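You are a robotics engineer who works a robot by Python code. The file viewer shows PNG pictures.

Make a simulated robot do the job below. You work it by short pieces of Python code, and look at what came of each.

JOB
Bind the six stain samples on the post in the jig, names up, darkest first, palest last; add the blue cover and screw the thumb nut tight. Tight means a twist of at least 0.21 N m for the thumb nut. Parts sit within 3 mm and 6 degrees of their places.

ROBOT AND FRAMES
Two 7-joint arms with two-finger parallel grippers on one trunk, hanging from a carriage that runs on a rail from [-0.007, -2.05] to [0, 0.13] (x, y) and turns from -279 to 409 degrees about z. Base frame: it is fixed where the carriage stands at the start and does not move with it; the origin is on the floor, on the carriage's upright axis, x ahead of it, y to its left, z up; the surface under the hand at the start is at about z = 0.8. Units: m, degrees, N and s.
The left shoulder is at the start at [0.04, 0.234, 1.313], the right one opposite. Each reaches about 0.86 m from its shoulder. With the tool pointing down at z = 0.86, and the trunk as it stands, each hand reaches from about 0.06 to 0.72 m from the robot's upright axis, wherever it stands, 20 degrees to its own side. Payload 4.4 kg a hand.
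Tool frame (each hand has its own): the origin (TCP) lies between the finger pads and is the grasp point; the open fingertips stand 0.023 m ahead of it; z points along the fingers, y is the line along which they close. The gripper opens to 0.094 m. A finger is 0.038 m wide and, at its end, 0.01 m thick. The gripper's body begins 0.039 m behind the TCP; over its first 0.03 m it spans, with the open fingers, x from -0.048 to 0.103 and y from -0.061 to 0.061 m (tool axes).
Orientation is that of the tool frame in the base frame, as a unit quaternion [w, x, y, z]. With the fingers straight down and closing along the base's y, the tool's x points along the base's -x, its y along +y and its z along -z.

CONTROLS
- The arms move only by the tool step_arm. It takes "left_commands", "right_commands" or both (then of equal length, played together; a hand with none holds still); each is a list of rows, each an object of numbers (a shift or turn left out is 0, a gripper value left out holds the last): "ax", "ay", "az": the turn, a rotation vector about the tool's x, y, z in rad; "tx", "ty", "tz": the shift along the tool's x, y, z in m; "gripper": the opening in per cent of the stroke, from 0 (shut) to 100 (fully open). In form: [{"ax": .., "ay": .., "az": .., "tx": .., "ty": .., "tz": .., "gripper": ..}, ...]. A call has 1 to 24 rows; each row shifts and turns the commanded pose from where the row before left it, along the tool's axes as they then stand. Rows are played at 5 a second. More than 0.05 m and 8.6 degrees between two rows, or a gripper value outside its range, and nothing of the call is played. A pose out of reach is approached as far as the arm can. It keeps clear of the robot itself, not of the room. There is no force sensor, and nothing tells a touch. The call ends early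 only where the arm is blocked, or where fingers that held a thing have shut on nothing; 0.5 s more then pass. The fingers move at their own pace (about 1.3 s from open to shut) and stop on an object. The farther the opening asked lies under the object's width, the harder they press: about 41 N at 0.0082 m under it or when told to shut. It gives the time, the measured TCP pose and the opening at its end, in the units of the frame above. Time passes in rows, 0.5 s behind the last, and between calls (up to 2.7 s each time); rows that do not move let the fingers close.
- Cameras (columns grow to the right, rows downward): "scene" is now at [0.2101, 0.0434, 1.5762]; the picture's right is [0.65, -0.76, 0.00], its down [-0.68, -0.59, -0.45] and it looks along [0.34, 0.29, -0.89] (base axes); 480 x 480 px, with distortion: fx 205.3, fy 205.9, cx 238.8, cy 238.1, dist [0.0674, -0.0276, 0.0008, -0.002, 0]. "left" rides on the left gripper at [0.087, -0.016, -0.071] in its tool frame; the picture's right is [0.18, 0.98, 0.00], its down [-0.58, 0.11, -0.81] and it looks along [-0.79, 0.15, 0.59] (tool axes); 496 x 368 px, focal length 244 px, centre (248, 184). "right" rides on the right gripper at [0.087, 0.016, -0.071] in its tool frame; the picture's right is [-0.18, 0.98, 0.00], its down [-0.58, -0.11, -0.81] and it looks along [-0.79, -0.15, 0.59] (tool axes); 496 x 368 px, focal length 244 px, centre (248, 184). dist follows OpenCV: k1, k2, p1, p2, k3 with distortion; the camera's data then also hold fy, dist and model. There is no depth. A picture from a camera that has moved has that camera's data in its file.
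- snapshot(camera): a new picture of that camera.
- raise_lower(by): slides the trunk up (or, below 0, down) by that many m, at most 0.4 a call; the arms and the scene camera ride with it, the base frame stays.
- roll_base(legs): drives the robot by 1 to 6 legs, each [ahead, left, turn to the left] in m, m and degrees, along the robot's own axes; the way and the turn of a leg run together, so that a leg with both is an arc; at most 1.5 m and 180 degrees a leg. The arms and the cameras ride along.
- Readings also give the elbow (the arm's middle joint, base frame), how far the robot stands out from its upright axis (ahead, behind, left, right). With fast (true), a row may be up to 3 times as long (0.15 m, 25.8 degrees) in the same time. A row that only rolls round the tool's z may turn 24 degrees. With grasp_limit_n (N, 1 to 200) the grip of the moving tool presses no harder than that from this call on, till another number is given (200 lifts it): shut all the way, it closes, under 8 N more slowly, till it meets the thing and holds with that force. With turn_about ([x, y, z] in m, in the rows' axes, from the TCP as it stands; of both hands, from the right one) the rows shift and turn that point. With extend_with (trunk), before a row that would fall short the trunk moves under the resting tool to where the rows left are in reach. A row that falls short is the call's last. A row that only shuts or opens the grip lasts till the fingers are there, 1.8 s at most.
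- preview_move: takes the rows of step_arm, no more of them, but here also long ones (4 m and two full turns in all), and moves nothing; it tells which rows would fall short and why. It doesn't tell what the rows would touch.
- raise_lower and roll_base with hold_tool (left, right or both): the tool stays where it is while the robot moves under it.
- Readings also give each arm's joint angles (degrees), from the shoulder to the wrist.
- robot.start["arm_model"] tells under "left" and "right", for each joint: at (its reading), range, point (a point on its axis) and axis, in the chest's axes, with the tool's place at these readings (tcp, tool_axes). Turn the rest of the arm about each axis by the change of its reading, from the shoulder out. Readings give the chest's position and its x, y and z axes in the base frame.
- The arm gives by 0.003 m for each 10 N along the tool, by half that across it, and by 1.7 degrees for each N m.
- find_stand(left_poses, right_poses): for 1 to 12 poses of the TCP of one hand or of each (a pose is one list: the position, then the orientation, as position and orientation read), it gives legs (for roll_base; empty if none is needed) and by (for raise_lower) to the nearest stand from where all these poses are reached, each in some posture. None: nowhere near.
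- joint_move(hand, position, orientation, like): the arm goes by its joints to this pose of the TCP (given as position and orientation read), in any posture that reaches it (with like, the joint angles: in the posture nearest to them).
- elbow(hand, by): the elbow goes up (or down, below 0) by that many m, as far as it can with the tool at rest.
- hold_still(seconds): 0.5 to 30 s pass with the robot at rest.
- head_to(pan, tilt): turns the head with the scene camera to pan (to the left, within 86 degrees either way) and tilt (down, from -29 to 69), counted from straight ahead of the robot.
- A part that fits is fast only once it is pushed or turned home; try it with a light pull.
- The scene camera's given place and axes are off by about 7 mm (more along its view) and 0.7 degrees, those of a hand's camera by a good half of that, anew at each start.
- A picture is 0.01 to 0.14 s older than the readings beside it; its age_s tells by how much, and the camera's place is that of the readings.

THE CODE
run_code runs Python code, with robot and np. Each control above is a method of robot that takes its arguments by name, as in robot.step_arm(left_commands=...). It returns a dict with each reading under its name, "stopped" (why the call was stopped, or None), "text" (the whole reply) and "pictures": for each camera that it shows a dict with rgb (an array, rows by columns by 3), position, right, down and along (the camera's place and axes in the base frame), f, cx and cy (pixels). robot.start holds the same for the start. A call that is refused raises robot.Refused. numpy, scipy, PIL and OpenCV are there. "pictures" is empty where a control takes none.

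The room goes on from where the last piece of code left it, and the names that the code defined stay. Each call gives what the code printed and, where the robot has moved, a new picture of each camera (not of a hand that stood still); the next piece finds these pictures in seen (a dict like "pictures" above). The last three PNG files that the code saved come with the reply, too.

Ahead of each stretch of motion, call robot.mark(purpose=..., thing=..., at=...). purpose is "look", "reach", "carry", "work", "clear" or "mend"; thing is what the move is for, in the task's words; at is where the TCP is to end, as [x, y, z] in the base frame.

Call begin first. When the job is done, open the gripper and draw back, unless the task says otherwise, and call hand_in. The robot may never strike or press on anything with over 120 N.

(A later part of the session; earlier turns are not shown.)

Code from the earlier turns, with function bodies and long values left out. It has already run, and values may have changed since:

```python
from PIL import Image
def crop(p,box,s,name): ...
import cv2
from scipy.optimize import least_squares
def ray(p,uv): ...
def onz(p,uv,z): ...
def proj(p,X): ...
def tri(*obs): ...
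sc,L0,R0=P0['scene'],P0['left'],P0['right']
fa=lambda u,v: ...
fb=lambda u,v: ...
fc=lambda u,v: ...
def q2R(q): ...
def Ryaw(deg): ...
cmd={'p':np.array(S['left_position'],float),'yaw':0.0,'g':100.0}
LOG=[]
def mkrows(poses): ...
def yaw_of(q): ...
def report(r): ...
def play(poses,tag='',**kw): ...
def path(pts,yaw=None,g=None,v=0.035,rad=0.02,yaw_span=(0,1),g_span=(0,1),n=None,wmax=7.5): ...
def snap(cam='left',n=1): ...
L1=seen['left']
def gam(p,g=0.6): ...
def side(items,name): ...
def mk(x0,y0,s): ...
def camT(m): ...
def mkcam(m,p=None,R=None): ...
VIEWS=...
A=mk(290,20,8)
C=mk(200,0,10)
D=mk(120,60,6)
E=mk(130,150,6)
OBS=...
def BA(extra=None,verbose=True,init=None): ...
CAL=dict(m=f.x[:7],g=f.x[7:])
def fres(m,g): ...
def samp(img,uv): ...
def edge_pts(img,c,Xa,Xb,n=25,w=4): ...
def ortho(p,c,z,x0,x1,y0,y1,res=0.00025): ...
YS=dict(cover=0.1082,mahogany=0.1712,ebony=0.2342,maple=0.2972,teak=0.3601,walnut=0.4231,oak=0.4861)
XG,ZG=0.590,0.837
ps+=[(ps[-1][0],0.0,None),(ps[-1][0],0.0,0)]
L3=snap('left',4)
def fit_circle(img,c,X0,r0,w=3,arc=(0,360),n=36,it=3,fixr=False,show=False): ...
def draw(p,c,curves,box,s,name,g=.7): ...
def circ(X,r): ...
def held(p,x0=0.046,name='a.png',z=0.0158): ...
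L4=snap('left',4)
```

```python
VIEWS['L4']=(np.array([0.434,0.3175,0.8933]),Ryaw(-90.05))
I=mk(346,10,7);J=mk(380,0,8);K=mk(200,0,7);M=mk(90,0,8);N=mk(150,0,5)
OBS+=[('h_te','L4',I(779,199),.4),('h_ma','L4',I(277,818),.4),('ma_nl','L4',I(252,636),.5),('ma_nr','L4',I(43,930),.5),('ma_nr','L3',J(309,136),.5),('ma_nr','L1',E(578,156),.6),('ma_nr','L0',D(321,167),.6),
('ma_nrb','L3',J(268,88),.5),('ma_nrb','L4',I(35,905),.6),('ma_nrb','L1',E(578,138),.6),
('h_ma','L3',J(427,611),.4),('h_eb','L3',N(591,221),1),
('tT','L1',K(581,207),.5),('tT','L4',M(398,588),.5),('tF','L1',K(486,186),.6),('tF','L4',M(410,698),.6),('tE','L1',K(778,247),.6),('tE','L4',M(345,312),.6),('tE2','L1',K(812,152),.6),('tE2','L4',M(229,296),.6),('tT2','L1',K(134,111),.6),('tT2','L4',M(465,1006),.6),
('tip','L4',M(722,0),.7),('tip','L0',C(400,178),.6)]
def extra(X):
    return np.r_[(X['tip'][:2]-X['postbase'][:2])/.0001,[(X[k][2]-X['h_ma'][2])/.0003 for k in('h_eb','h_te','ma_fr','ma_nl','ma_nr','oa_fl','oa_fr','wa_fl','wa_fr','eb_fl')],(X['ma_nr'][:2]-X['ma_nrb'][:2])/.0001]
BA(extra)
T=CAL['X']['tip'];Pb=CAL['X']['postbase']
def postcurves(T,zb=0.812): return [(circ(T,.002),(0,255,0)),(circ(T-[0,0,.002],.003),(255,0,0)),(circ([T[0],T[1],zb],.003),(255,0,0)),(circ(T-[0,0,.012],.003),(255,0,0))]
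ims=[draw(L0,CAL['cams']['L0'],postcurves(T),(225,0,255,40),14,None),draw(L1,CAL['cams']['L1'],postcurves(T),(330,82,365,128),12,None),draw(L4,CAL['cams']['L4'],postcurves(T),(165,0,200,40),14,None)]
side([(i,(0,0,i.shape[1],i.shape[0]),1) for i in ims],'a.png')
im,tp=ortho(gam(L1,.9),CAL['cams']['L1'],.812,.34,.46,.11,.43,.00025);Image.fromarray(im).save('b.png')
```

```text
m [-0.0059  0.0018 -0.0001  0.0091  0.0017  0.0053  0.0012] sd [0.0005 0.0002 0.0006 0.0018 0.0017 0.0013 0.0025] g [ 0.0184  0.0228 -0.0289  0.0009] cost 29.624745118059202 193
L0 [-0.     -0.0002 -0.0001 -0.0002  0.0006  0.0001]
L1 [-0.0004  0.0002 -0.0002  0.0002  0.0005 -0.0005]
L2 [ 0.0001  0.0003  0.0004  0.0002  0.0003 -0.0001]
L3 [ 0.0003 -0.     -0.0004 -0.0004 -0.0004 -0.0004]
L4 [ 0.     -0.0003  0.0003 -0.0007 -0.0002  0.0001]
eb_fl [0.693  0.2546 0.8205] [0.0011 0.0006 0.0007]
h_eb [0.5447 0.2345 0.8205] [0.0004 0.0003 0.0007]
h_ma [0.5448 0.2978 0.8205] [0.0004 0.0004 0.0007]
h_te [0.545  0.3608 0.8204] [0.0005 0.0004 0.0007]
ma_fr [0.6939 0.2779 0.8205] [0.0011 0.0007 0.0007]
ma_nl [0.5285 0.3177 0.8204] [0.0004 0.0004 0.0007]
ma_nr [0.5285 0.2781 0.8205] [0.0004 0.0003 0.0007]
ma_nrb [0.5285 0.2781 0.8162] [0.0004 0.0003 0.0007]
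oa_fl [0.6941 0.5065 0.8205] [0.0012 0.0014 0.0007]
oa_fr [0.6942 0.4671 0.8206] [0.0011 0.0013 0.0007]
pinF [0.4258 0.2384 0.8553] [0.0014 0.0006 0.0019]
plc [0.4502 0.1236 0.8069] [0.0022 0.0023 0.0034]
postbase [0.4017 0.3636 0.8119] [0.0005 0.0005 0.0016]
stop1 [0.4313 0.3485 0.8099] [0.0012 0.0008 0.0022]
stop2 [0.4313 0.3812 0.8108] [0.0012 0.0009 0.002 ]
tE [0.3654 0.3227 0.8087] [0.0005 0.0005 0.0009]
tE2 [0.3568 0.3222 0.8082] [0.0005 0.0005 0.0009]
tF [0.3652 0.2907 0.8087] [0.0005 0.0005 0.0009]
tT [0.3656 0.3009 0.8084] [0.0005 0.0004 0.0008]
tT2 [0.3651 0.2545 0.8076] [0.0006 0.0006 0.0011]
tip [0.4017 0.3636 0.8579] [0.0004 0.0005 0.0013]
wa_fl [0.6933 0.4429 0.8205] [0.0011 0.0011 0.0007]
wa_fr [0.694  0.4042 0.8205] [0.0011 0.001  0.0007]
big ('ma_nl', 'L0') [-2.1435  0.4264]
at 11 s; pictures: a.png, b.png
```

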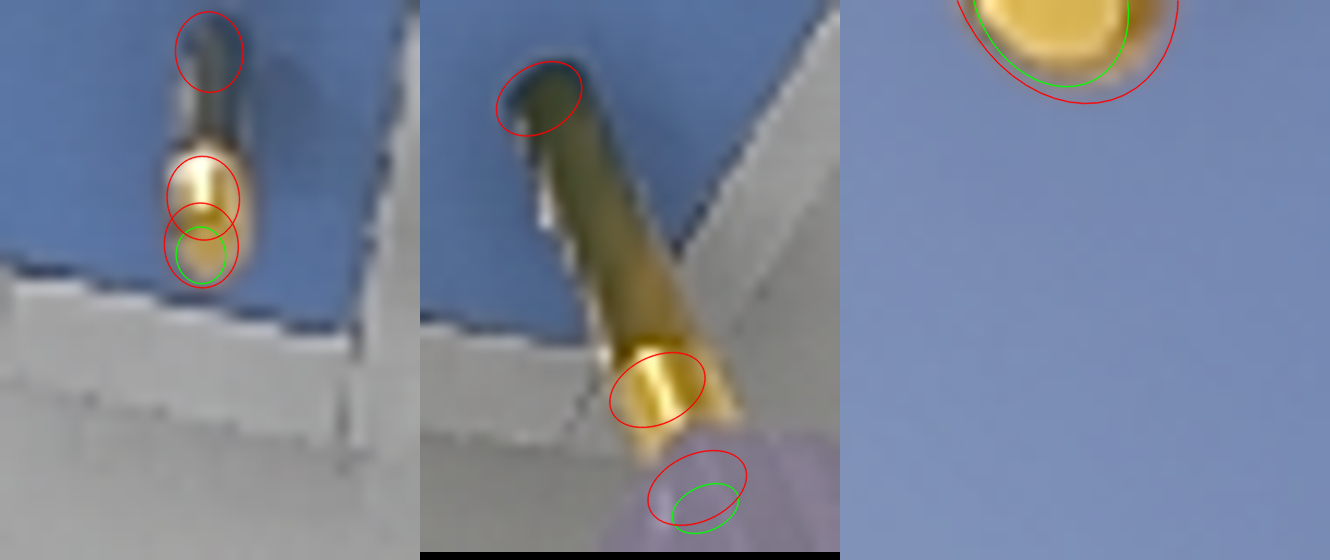

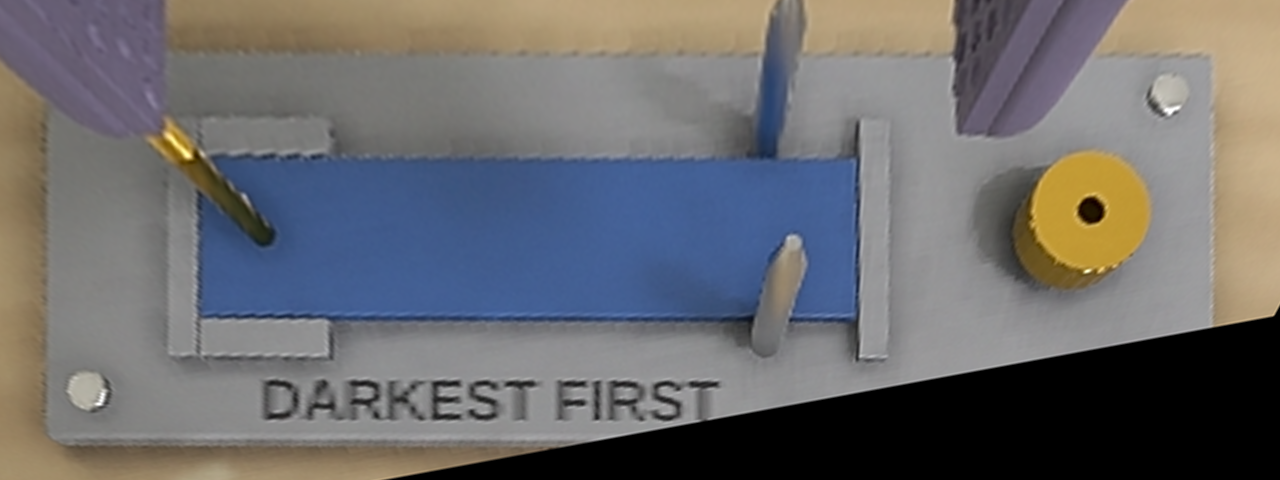

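```python
ZT=0.0163
h=held(L4,z=ZT,name=None)
POST=np.array([0.4017,0.3639]);YJ=-90.2
def tcp_for(h,yaw=None):
    return POST-Ryaw(YJ if yaw is None else yaw).apply([h[0],h[1],0])[:2]
xy=tcp_for(h);print(xy)
robot.mark(purpose='carry',thing='ebony stain sample',at=[xy[0],xy[1],0.833])
r=play(path([[xy[0]+.002,xy[1],0.890],[xy[0],xy[1],0.8812]],yaw=YJ,n=4),'over_eb')
L5=snap('left',4)
h=held(L5,z=ZT,name=None)
def postview(p,h,name='a.png'):
    c=mkcam(CAL['m'],cmd['p'],Ryaw(cmd['yaw']));T=np.r_[POST,CAL['X']['tip'][2]];hw=cmd['p']+Ryaw(cmd['yaw']).apply(h)
    i1=draw(p,c,[(circ(T,.00175),(0,255,0)),(circ(hw,.00375),(255,0,0))],(244,18,294,78),12,None)
    i2=draw(p,c,[],(244,18,294,78),12,None)
    Image.fromarray(np.hstack([i1,i2])).save(name)
postview(L5,h)
```

```text
edges deg [ 0.05 -0.1 ] y [np.float64(-0.02002), np.float64(0.01973)] hole [ 0.0462 -0.0005  0.0163] r 0.00303 sd 0.00017
[0.4021 0.3177]
t 11.7 stopped None pos [0.4006 0.3171 0.8819] cmd [0.4021 0.3177 0.8812] ypr [-90.16  -0.08   0.24] cmdyaw -90.2 w 0.0391 j [30.9, 57.1, -60.7, 109.4, 54.7, -78.3, -42.3]
edges deg [ 0.23 -0.17] y [np.float64(-0.02005), np.float64(0.01971)] hole [ 0.0452 -0.0001  0.0163] r 0.00378 sd 0.00014
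at 12 s; pictures: scene, left, a.png
```

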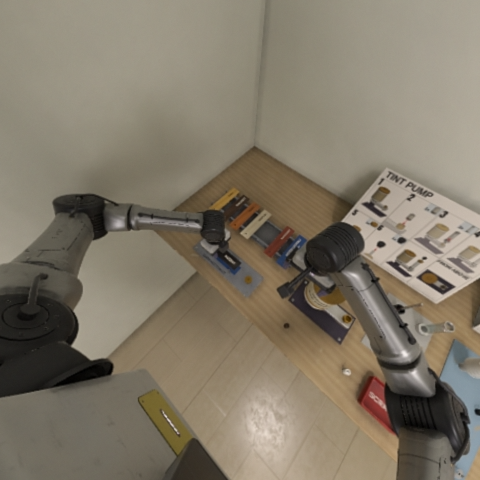

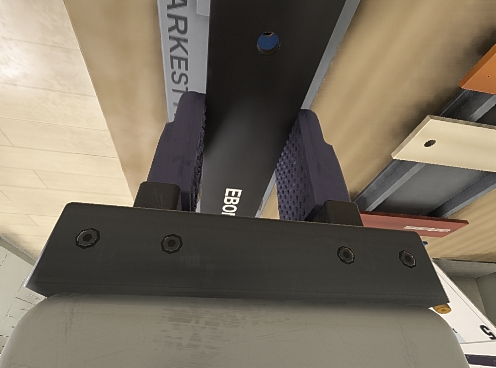

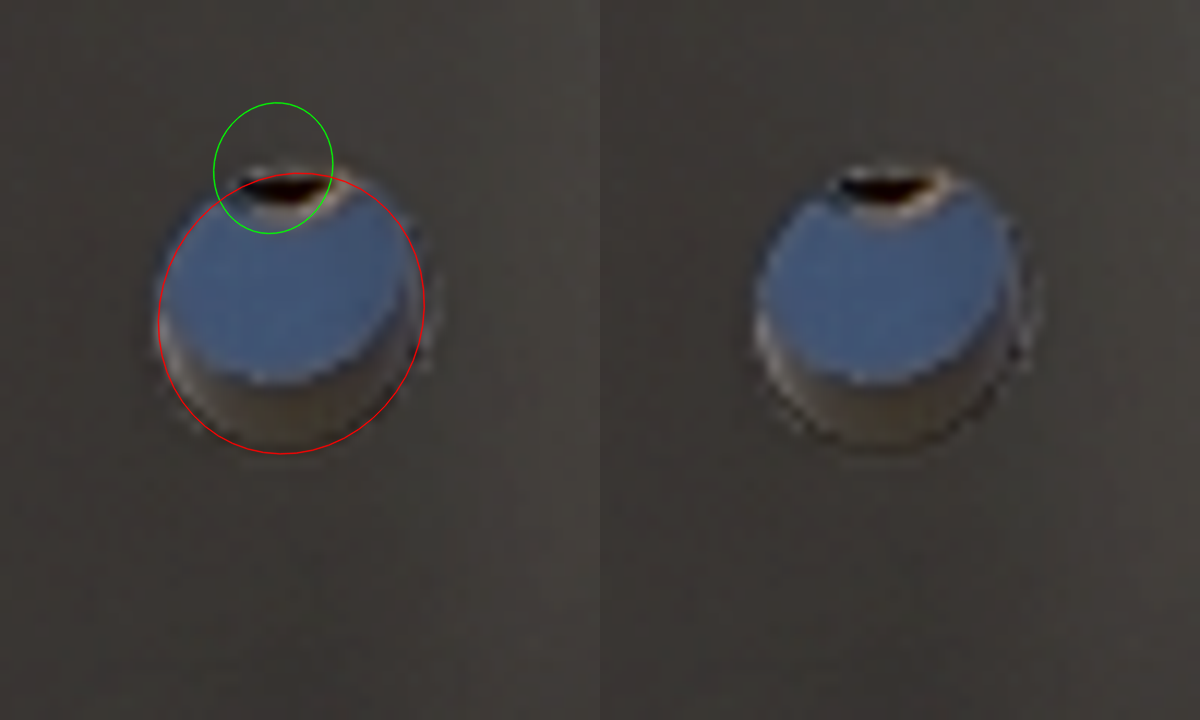

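```python
h=np.array([0.0453,-0.0001,ZT]);POST=np.array([0.4020,0.3642]);xy=tcp_for(h);print(xy)
r=play([([xy[0],xy[1],z],YJ,None) for z in(0.880,0.877,0.8745,0.872)],'on_eb')
L6=snap('left',4)
held(L6,x0=.0453,z=ZT,name=None)
postview(L6,h)
```

```text
[0.4019 0.3189]
t 12.8 stopped None pos [0.4025 0.3191 0.8718] cmd [0.4019 0.3189 0.872 ] ypr [-90.16   0.08   0.24] cmdyaw -90.2 w 0.0391 j [30.5, 56.5, -61.0, 107.9, 54.2, -77.3, -42.9]
edges deg [ 0.17 -0.12] y [np.float64(-0.02004), np.float64(0.01972)] hole [ 0.0452 -0.0001  0.0163] r 0.00374 sd 0.00015
at 13 s; pictures: scene, left, a.png
```

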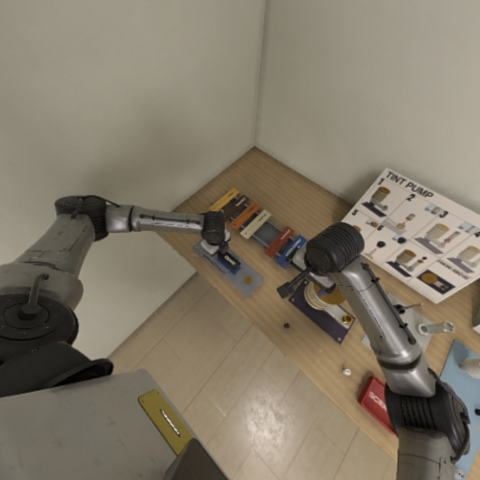

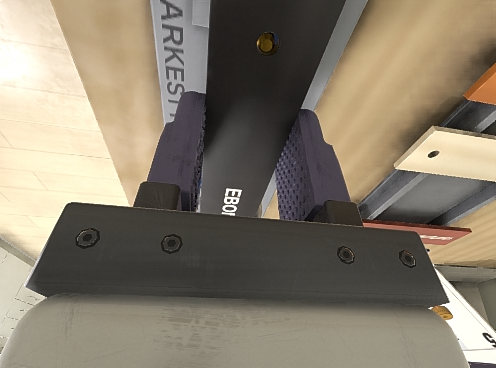

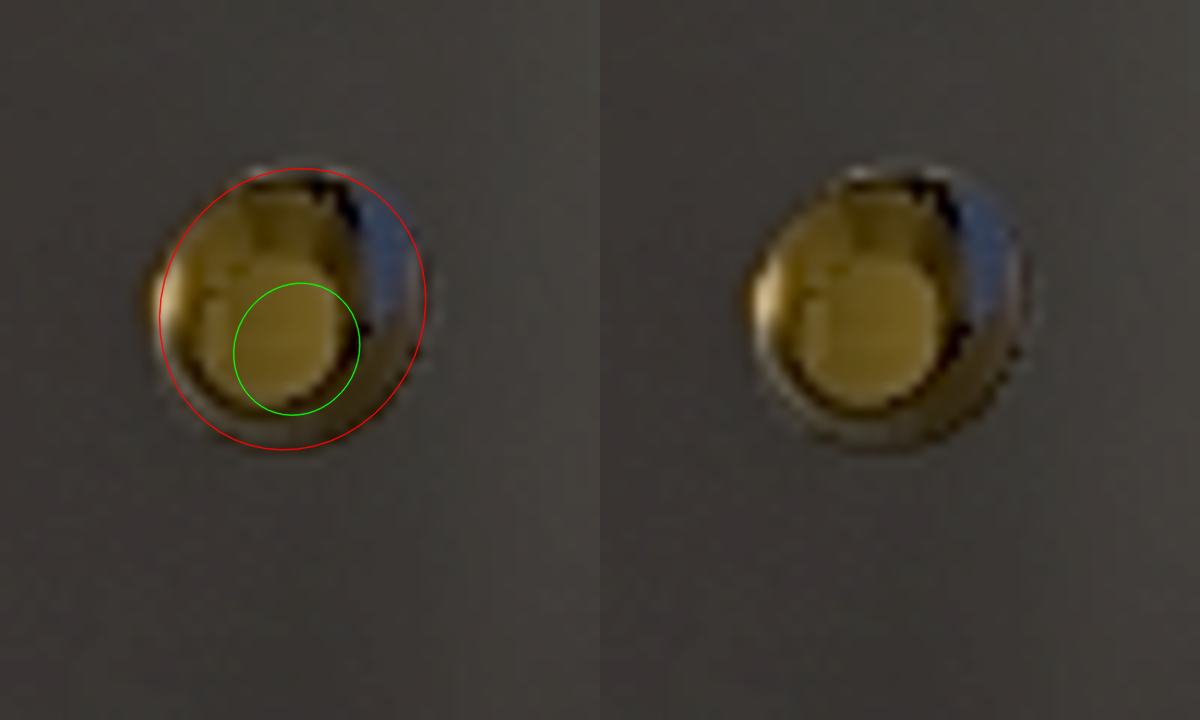

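```python
POST=np.array([0.4015,0.3643]);xy=tcp_for(h)
r=play([([xy[0],xy[1],z],YJ,None) for z in(0.868,0.861,0.852,0.843,0.836,0.8328)],'down_eb')
L7=snap('left',4)
held(L7,x0=.0453,z=ZT,name='a.png')
crop(gam(L7),(200,0,360,220),5,'b.png')
```

```text
t 14.3 stopped None pos [0.4012 0.3191 0.8352] cmd [0.4014 0.319  0.8328] ypr [-90.     0.08   0.08] cmdyaw -90.2 w 0.0391 j [28.6, 54.0, -62.2, 102.8, 51.8, -73.6, -44.4]
edges deg [ 0.3  -0.11] y [np.float64(-0.02015), np.float64(0.01964)] hole [ 0.0452 -0.0001  0.0163] r 0.00364 sd 0.00016
at 14 s; pictures: scene, left, a.png, b.png
```

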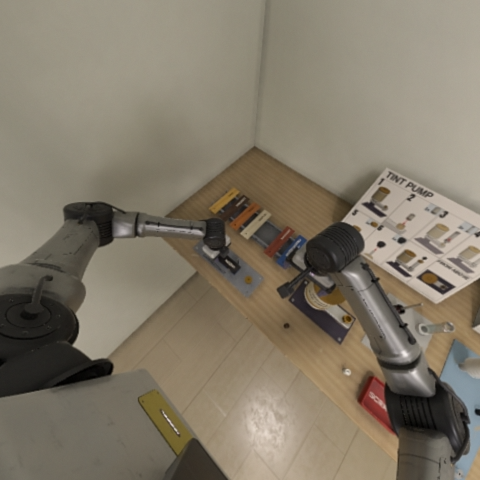

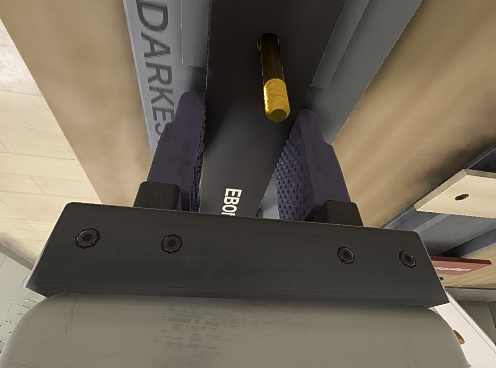

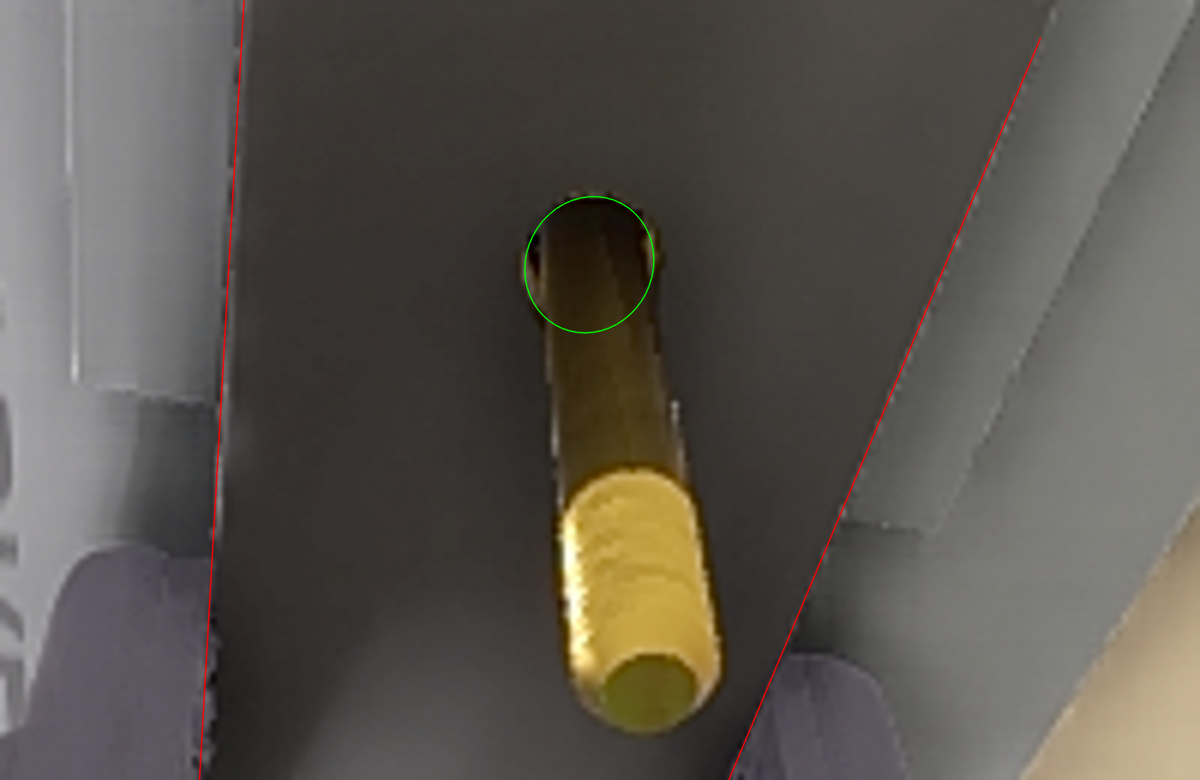

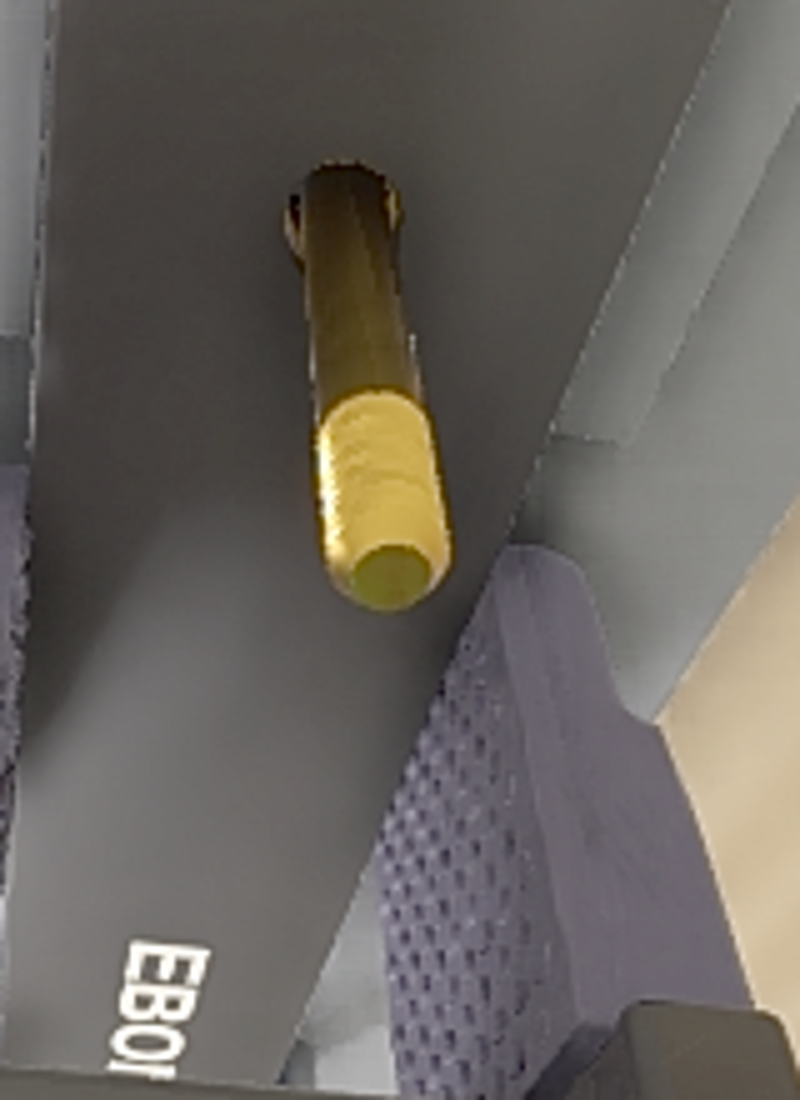

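```python
def addview(name,p,pos,yaw,holes=('h_ma',)):
    VIEWS[name]=(np.array(pos,float),Ryaw(yaw));c=mkcam(CAL['m'],*VIEWS[name])
    for k in holes:
        q=proj(c,CAL['X'][k]);u0,v0=int(q[0]),int(q[1]);w=p['rgb'][v0-12:v0+13,u0-14:u0+15].astype(float).sum(2)
        bg=np.median(w);mask=np.clip((bg*.85-w)/(bg*.25),0,1);yy,xx=np.mgrid[v0-12:v0+13,u0-14:u0+15]
        uv=((xx*mask).sum()/mask.sum()+.5,(yy*mask).sum()/mask.sum()+.5);print(name,k,q,np.array(uv));OBS.append((k,name,uv,.4))
addview('L5',L5,[0.4014,0.3173,0.8815],-90.18);addview('L6',L6,[0.4021,0.3188,0.872],-90.18);addview('L7',L7,[0.4013,0.3189,0.8349],-90.1)
Q=mk(170,0,6);U=mk(244,18,12)
OBS+=[('tip','L7',Q(648,693),.3),('tip','L6',U(270,330),.4),('stop1','L7',Q(930,533),.7),('stop3','L7',Q(75,383),.6),('stop3','L1',A(398,250),.6)]
BA(extra)
T=CAL['X']['tip'];c=CAL['cams']['L7']
draw(L7,c,[(circ(T,.0018),(0,255,0)),(circ(T-[0,0,.002],.003),(255,0,0)),(circ(T-[0,0,.012],.003),(255,0,0)),(circ(T-[0,0,.039],.003),(255,0,0))],(230,20,320,130),9,'a.png');
```

```text
L5 h_ma [430.6091 143.5645] [428.9764 142.6179]
L6 h_ma [434.1192 154.1126] [433.0004 153.844 ]
L7 h_ma [461.7922 197.0134] [461.0322 196.4254]
m [-0.0058  0.0017 -0.0003  0.0096  0.0024  0.0056  0.0009] sd [0.0004 0.0002 0.0005 0.0018 0.0016 0.0013 0.0024] g [ 0.0184  0.0228 -0.029   0.001 ] cost 34.30566565441057 227
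L0 [-0.0001 -0.0002 -0.0001 -0.0003  0.0004  0.0003]
L1 [-0.0004  0.0003 -0.0002  0.0003  0.0008 -0.0007]
L2 [ 0.0001  0.0003  0.0003 -0.0001  0.0004 -0.0001]
L3 [ 0.0002 -0.     -0.0006 -0.0005 -0.0004 -0.0003]
L4 [-0.0001 -0.0002 -0.0001 -0.0011  0.0001 -0.001 ]
L5 [ 0.0003  0.      0.0003 -0.0001 -0.0009  0.0001]
L6 [ 0.0001 -0.0001  0.0001  0.0002 -0.0001  0.0008]
L7 [-0.0001 -0.      0.0001  0.0001 -0.      0.0003]
eb_fl [0.693  0.2546 0.8203] [0.001  0.0006 0.0006]
h_eb [0.5446 0.2345 0.8203] [0.0004 0.0003 0.0006]
h_ma [0.5446 0.2979 0.8204] [0.0003 0.0003 0.0006]
h_te [0.545  0.361  0.8203] [0.0005 0.0004 0.0006]
ma_fr [0.6939 0.278  0.8204] [0.0011 0.0006 0.0006]
ma_nl [0.5283 0.3179 0.8202] [0.0003 0.0004 0.0006]
ma_nr [0.5284 0.2782 0.8203] [0.0003 0.0003 0.0006]
ma_nrb [0.5283 0.2782 0.816 ] [0.0003 0.0003 0.0007]
oa_fl [0.6941 0.507  0.8204] [0.0011 0.0013 0.0006]
oa_fr [0.6942 0.4675 0.8204] [0.0011 0.0012 0.0006]
pinF [0.4255 0.2384 0.8554] [0.0013 0.0006 0.0018]
plc [0.45   0.1236 0.8067] [0.0022 0.0023 0.0033]
postbase [0.4015 0.3638 0.8118] [0.0003 0.0004 0.0015]
stop1 [0.4305 0.3482 0.8115] [0.0005 0.0004 0.0009]
stop2 [0.4309 0.3813 0.811 ] [0.0011 0.0009 0.002 ]
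stop3 [0.371  0.3481 0.8113] [0.0004 0.0004 0.0008]
tE [0.3652 0.3229 0.8083] [0.0004 0.0004 0.0008]
tE2 [0.3566 0.3225 0.8079] [0.0004 0.0005 0.0009]
tF [0.365  0.2909 0.8084] [0.0004 0.0005 0.0009]
tT [0.3654 0.3011 0.808 ] [0.0004 0.0004 0.0008]
tT2 [0.3649 0.2547 0.8072] [0.0005 0.0006 0.0011]
tip [0.4016 0.3638 0.8564] [0.0003 0.0004 0.0008]
wa_fl [0.6933 0.4433 0.8204] [0.001  0.0011 0.0006]
wa_fr [0.694  0.4045 0.8204] [0.001  0.001  0.0006]
big ('ma_nl', 'L0') [-2.0026  0.4532]
big ('h_eb', 'L3') [ 2.0413 -0.1564]
at 14 s; pictures: a.png
```

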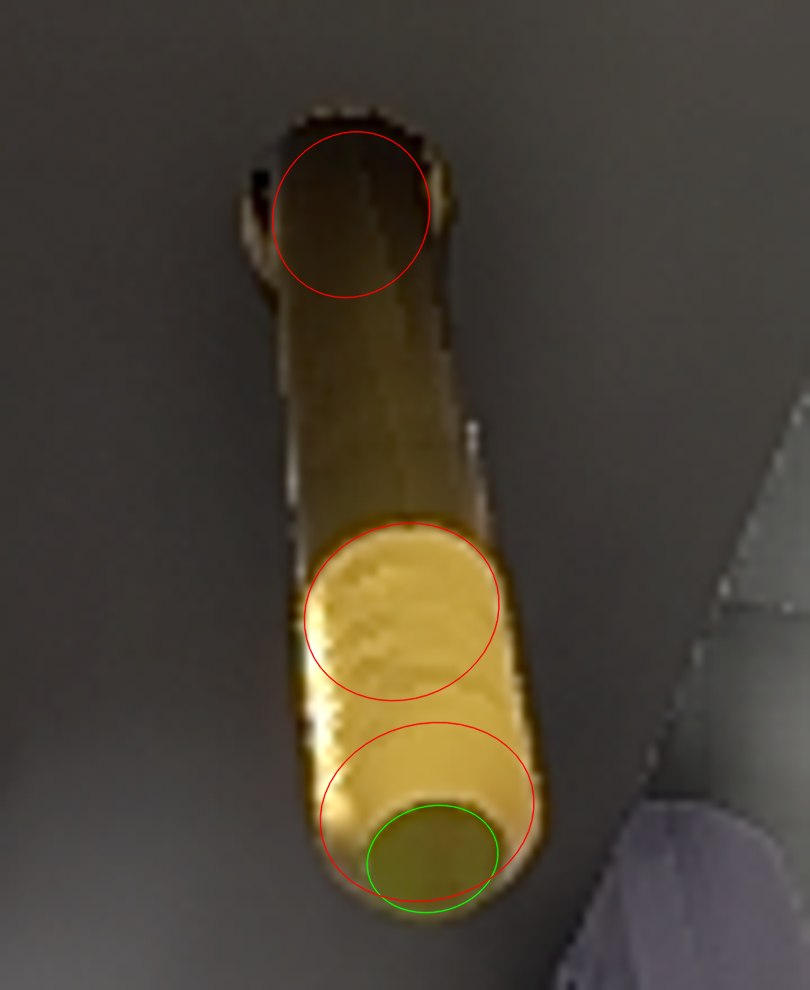

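```python
YS=dict(cover=0.1085,mahogany=0.1716,ebony=0.2347,maple=0.2981,teak=0.3612,walnut=0.4242,oak=0.4874);ZG=0.838
def release(thing,z=None):
    p=cmd['p'].copy()
    if z is not None:p[2]=z
    robot.mark(purpose='clear',thing=thing,at=[float(p[0]),float(p[1]),0.89])
    play([(p,cmd['yaw'],56),(p,cmd['yaw'],56)],'release')
def fetch(n,thing):
    robot.mark(purpose='reach',thing=thing,at=[XG,YS[n],ZG])
    p=cmd['p']
    ps=path([[p[0],p[1],0.897],[XG,YS[n],0.885],[XG,YS[n],0.85]],yaw=0.0,yaw_span=(.12,.93),rad=0.025,wmax=8.3)
    ps=ps[:-1]+[([XG,YS[n],z],0.0,None) for z in(0.847,0.841,ZG)]
    ps+=[(ps[-1][0],0.0,None),(ps[-1][0],0.0,0)]
    return play(ps,'grasp_'+n,grasp_limit_n=25)
release('ebony stain sample',0.8355)
L8=snap('left',4);Image.fromarray(gam(L8)).resize((992,736),Image.BICUBIC).save('a.png')
if LOG[-1]['r']['left_grip_width']>0.048:
    r=fetch('walnut','walnut stain sample')
    L9=snap('left',4);ZT=0.0174;h=held(L9,x0=.0453,z=ZT,name='b.png')
```

```text
t 15.1 stopped None pos [0.4011 0.3192 0.8349] cmd [0.4014 0.319  0.8355] ypr [-90.     0.08   0.08] cmdyaw -90.2 w 0.053 j [28.6, 54.1, -62.2, 102.8, 51.8, -73.5, -44.4]
t 21.1 stopped None pos [0.5908 0.4255 0.8386] cmd [0.59   0.4242 0.838 ] ypr [ 0.23  0.   -0.23] cmdyaw 0.0 w 0.0389 j [44.0, 34.7, -46.7, 50.0, 54.4, -75.8, 5.6]
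edges deg [ 0.21 -0.24] y [np.float64(-0.02004), np.float64(0.02016)] hole [ 0.0444 -0.0001  0.0174] r 0.00379 sd 0.00012
at 21 s; pictures: scene, left, a.png, b.png
```

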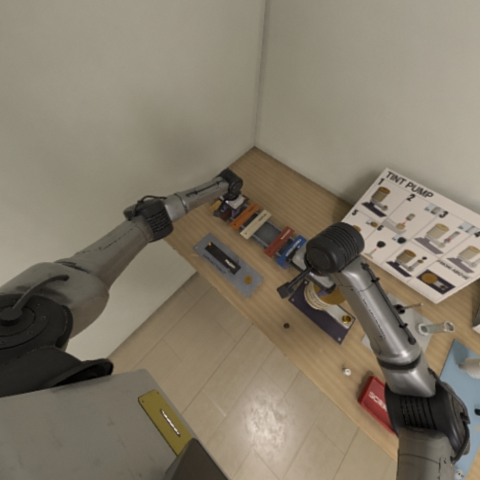

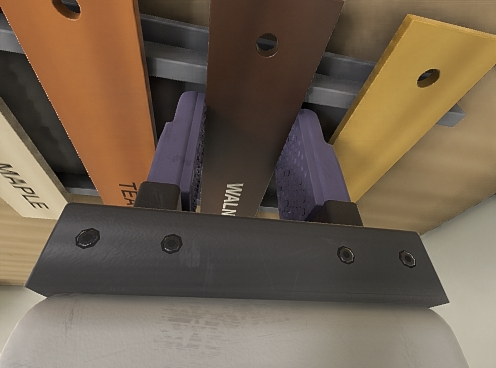

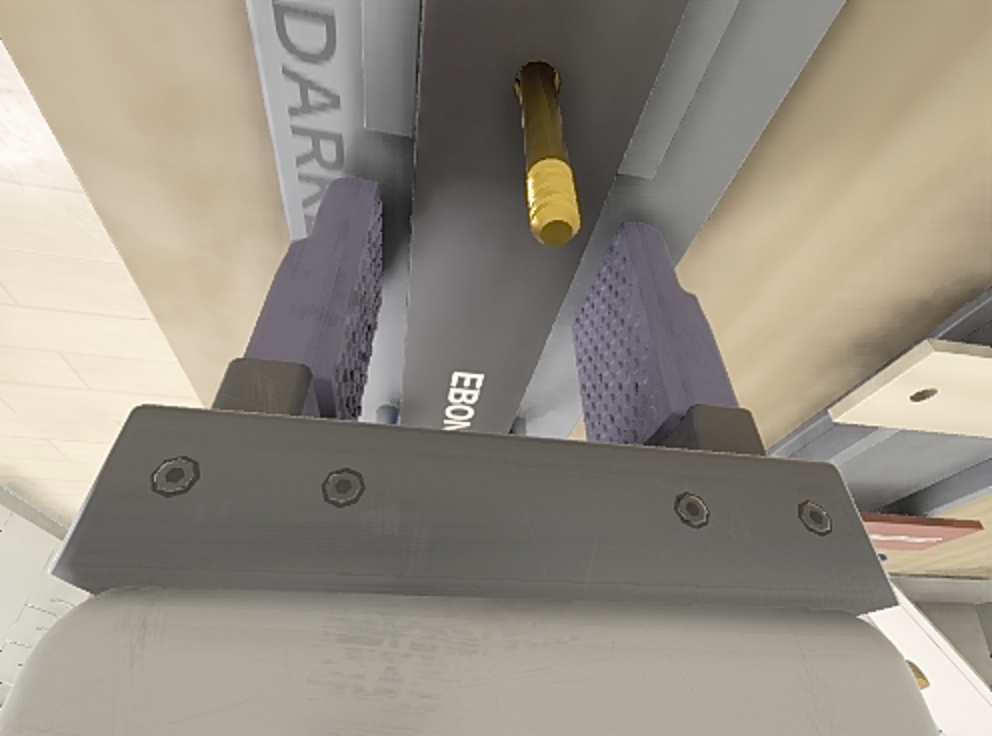

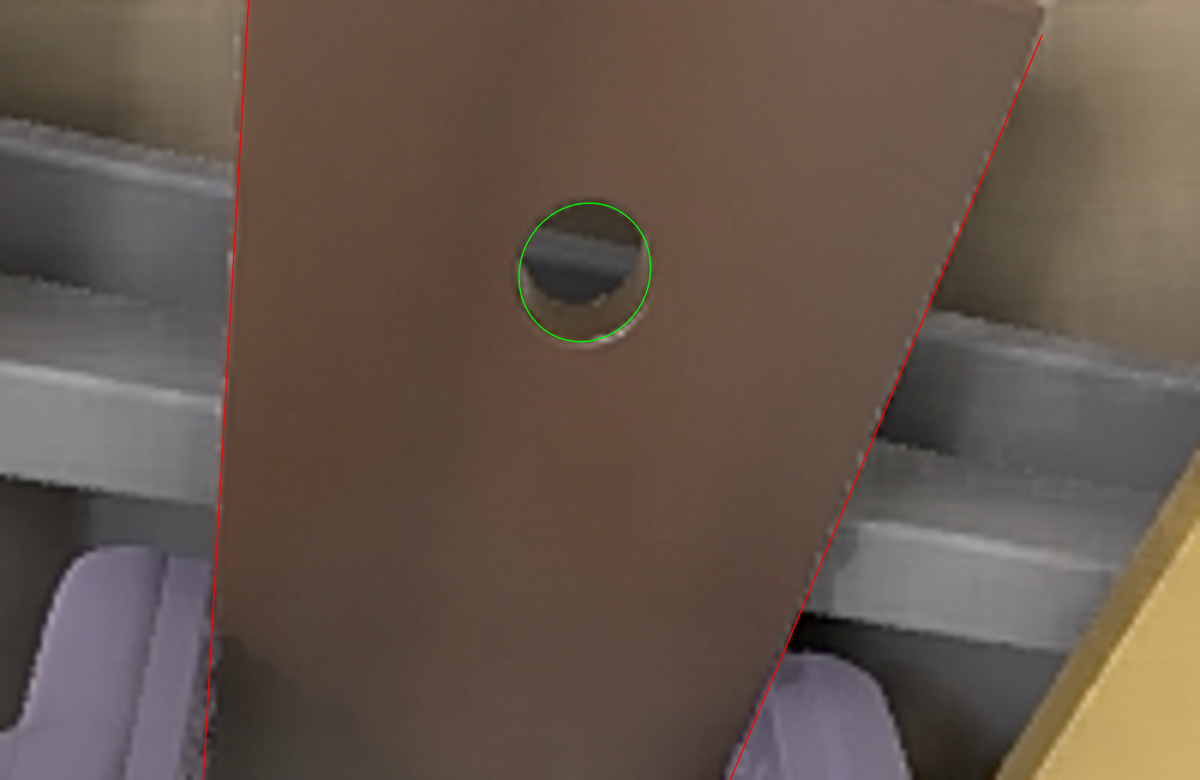

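```python
def strip_depth(p,z):
    c=mkcam(CAL['m']);img=gam(p)
    for _ in range(2):
        ys=[np.median([onz(c,q,z)[1] for q in edge_pts(img,c,[.054,y,z],[.024,y,z],w=3,n=40)]) for y in(-.02,.02)]
        z=c['position'][2]+(z-c['position'][2])*0.0399/(ys[1]-ys[0])
    return round(z,5),round(np.mean(ys),5)
print([strip_depth(p,z) for p,z in((L3,.0163),(L4,.0163),(L7,.0163),(L8,.0185),(L9,.0172))])
def carry(n,thing,h,zend):
    xy=tcp_for(h);p=cmd['p']
    robot.mark(purpose='carry',thing=thing,at=[float(xy[0]),float(xy[1]),zend])
    ps=path([[p[0],p[1],0.90],[xy[0],xy[1],0.903],[xy[0],xy[1],0.886]],yaw=YJ,yaw_span=(.12,.9),rad=0.03,wmax=8.3)
    ps=ps[:-1]+[([xy[0],xy[1],z],YJ,None) for z in(0.884,0.881,0.880)]
    return play(ps,'carry_'+n)
h=np.array([0.0445,-0.0001,0.0172])
r=carry('walnut','walnut stain sample',h,0.8397)
L10=snap('left',4);held(L10,x0=h[0],z=h[2],name=None);print(strip_depth(L10,.0172));postview(L10,h)
```

```text
[(np.float64(0.01607), np.float64(-8e-05)), (np.float64(0.0164), np.float64(-0.00013)), (np.float64(0.01619), np.float64(-0.00031)), (np.float64(0.01801), np.float64(-8e-05)), (np.float64(0.01682), np.float64(-4e-05))]
t 25.8 stopped None pos [0.4009 0.3199 0.8798] cmd [0.4014 0.3198 0.88  ] ypr [-90.16  -0.16   0.16] cmdyaw -90.2 w 0.0389 j [30.6, 57.2, -60.3, 109.1, 54.9, -78.1, -42.9]
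edges deg [-0.05 -0.18] y [np.float64(-0.02016), np.float64(0.01987)] hole [ 0.0443 -0.      0.0172] r 0.00371 sd 0.00015
(np.float64(0.01689), np.float64(-0.00018))
at 26 s; pictures: scene, left, a.png
```

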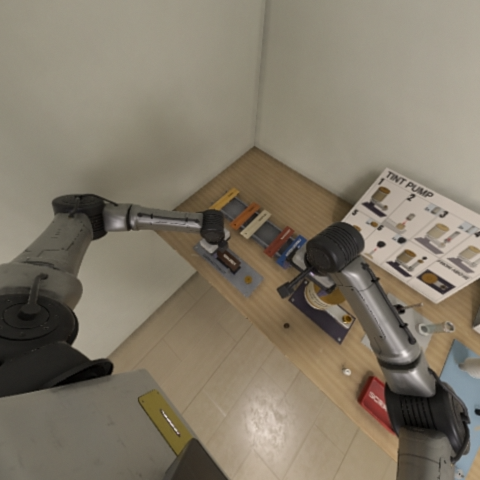

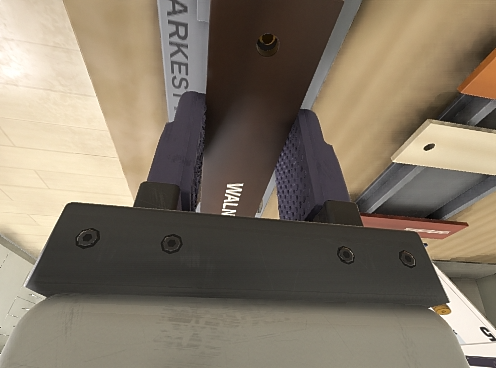

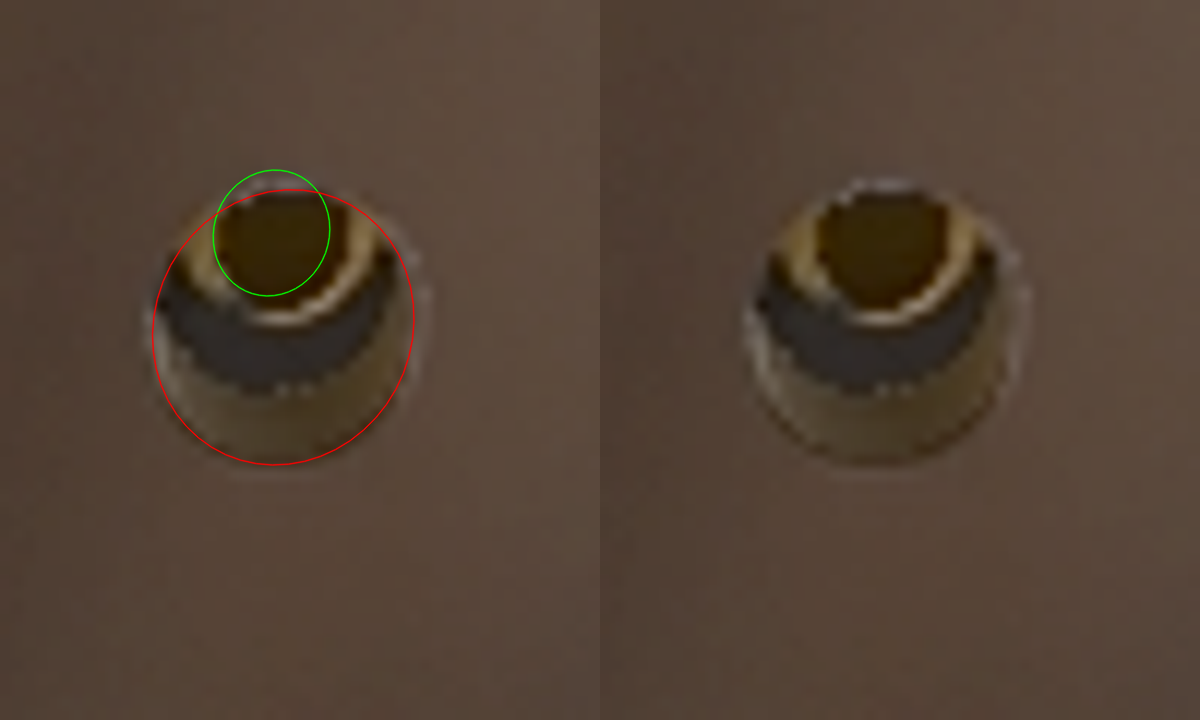

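```python
def lower(h,zend,d=(0,0)):
    xy=cmd['p'][:2]+np.array(d)
    n=max(2,int(np.ceil((0.872-zend)/0.007)));f=np.linspace(0,1,n+1)[1:];f=0.6*(.5-.5*np.cos(np.pi*f))+.4*f
    zs=[0.878,0.875,0.872]+list(0.872+(zend-0.872)*f)
    r=play([([xy[0],xy[1],z],YJ,None) for z in zs],'lower')
    p=snap('left',3);dz=strip_depth(p,h[2]);print('depth in hand',dz)
    ok=r['stopped'] is None and abs(dz[0]-h[2])<0.0015 and abs(r['left_position'][2]-zend)<0.003 and r['left_grip_width']>0.036
    return ok,p
def step(h,zend,thing,nxt,nthing,d=(0,0)):
    ok,p=lower(h,zend,d)
    if not ok: print('CHECK');return None
    release(thing);q=snap('left',3);print('after release',strip_depth(q,.0185))
    side([(gam(p),(130,0,380,230),2.5),(gam(q),(130,0,380,230),2.5)],'a.png');PIC[thing]=(p,q,dict(cmd))
    if nxt is None:return
    fetch(nxt,nthing);g=snap('left',4);z=strip_depth(g,.0172)[0];print('z',z)
    return held(g,x0=.0448,z=z,name='b.png')
PIC={}
h[2]=.0169
h=step(h,0.8401,'walnut stain sample','mahogany','mahogany stain sample')
```

```text
t 27.6 stopped None pos [0.4012 0.319  0.8393] cmd [0.4014 0.3198 0.8401] ypr [-90.16  -0.08   0.08] cmdyaw -90.2 w 0.0389 j [28.7, 54.4, -61.7, 103.6, 52.2, -74.3, -44.4]
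depth in hand (np.float64(0.01679), np.float64(-0.00032))
t 28.6 stopped None pos [0.4011 0.3189 0.8393] cmd [0.4014 0.3198 0.8401] ypr [-90.16  -0.08   0.08] cmdyaw -90.2 w 0.0532 j [28.7, 54.4, -61.7, 103.6, 52.2, -74.3, -44.4]
after release (np.float64(0.01896), np.float64(-0.00027))
t 34.0 stopped None pos [0.5896 0.1709 0.8377] cmd [0.59   0.1716 0.838 ] ypr [ 0.   -0.11 -0.34] cmdyaw 0.0 w 0.0394 j [42.5, 16.4, -49.8, 61.1, 40.9, -84.1, 30.5]
z 0.01662
edges deg [ 0.06 -0.17] y [np.float64(-0.02019), np.float64(0.01969)] hole [ 0.0449 -0.0003  0.0166] r 0.00375 sd 0.00014
at 34 s; pictures: scene, left, a.png, b.png
```

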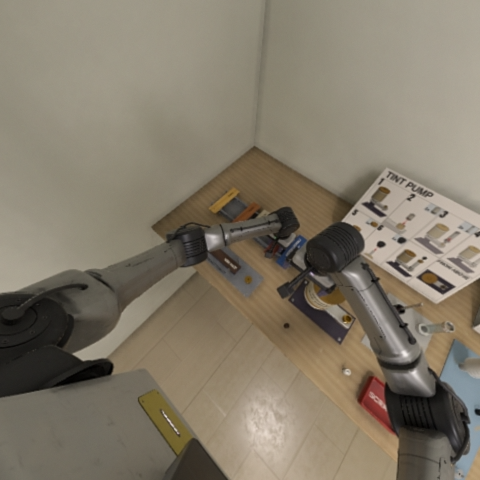

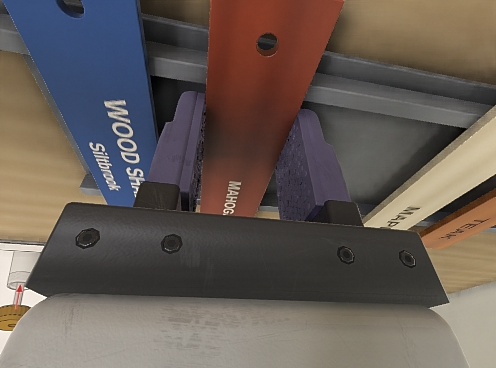

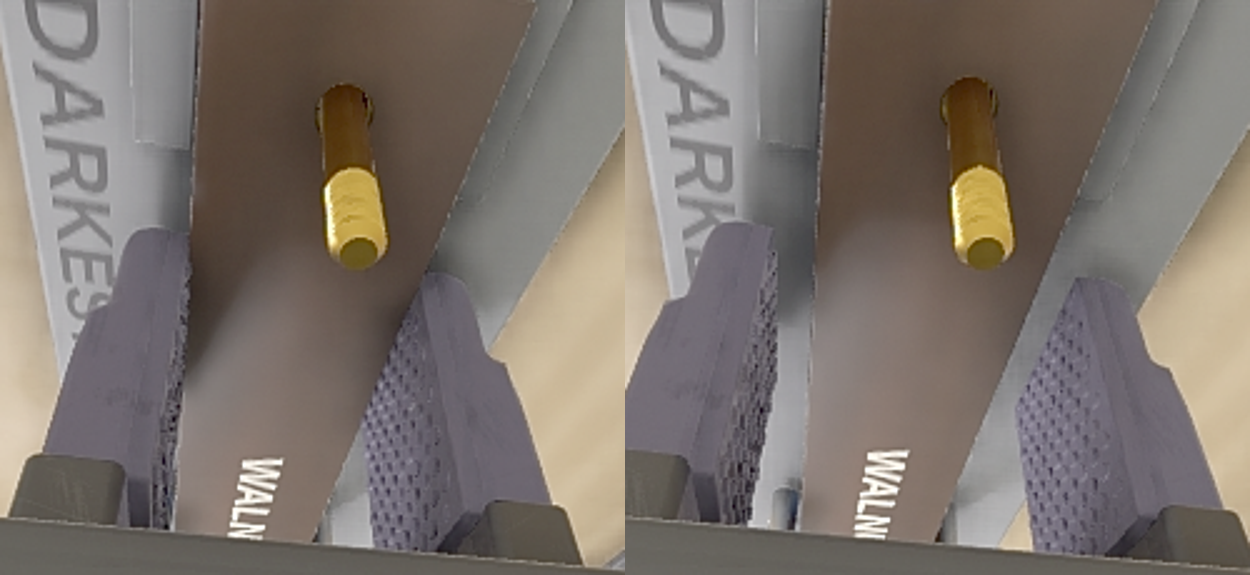

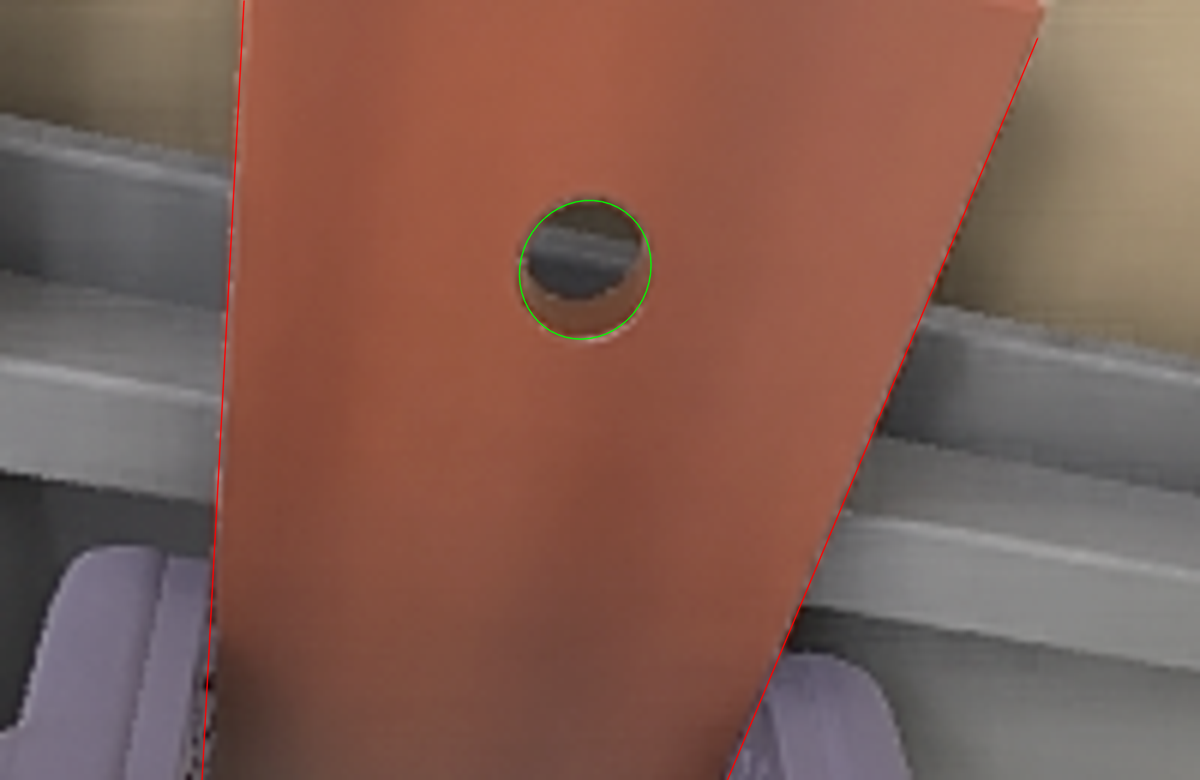

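```python
h[1]=-0.0002
r=carry('mahogany','mahogany stain sample',h,0.8442)
p=snap('left',4);held(p,x0=h[0],z=h[2],name=None);print(strip_depth(p,.0172));postview(p,h)
```

```text
t 38.6 stopped None pos [0.401  0.3189 0.88  ] cmd [0.4015 0.3195 0.88  ] ypr [-90.16   0.     0.16] cmdyaw -90.2 w 0.0388 j [30.9, 57.0, -60.5, 108.9, 54.8, -78.3, -42.8]
edges deg [ 0.35 -0.09] y [np.float64(-0.01997), np.float64(0.01954)] hole [ 0.0447 -0.0002  0.0166] r 0.00368 sd 0.00012
(np.float64(0.0174), np.float64(-0.0001))
at 39 s; pictures: scene, left, a.png
```

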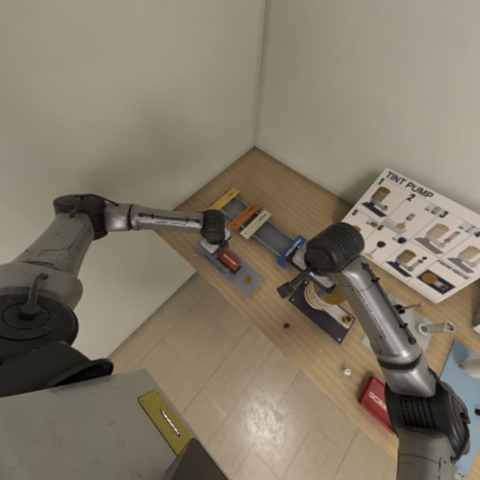

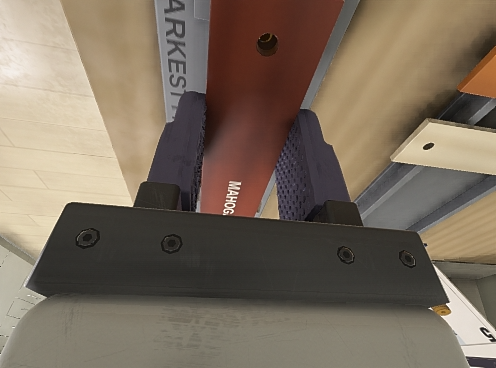

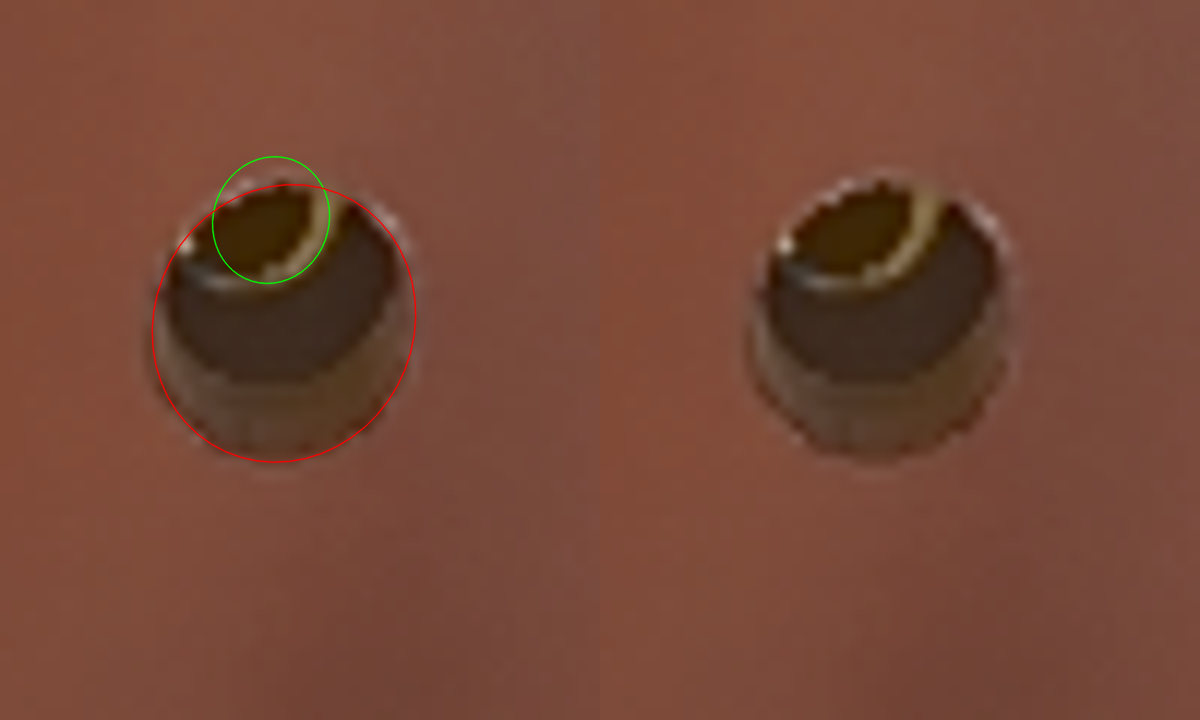

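```python
h[2]=.017
h=step(h,0.8443,'mahogany stain sample','teak','teak stain sample',d=(-0.0005,0.0004))
if h is not None and LOG[-1]['r']['left_grip_width']>0.036 and abs(h[0]-.045)<.0015 and abs(h[2]-.017)<.0012:
    h[1]=-0.0002
    r=carry('teak','teak stain sample',h,0.8485)
    p=snap('left',4);held(p,x0=h[0],z=h[2],name=None);print(strip_depth(p,.0172));postview(p,h,'c.png')
```

```text
t 40.4 stopped None pos [0.4006 0.3193 0.8459] cmd [0.401  0.3199 0.8443] ypr [-90.24  -0.81   0.  ] cmdyaw -90.2 w 0.0388 j [28.9, 55.1, -61.4, 104.3, 53.3, -74.1, -44.7]
depth in hand (np.float64(0.01338), np.float64(0.00021))
CHECK
at 40 s; pictures: scene, left
```

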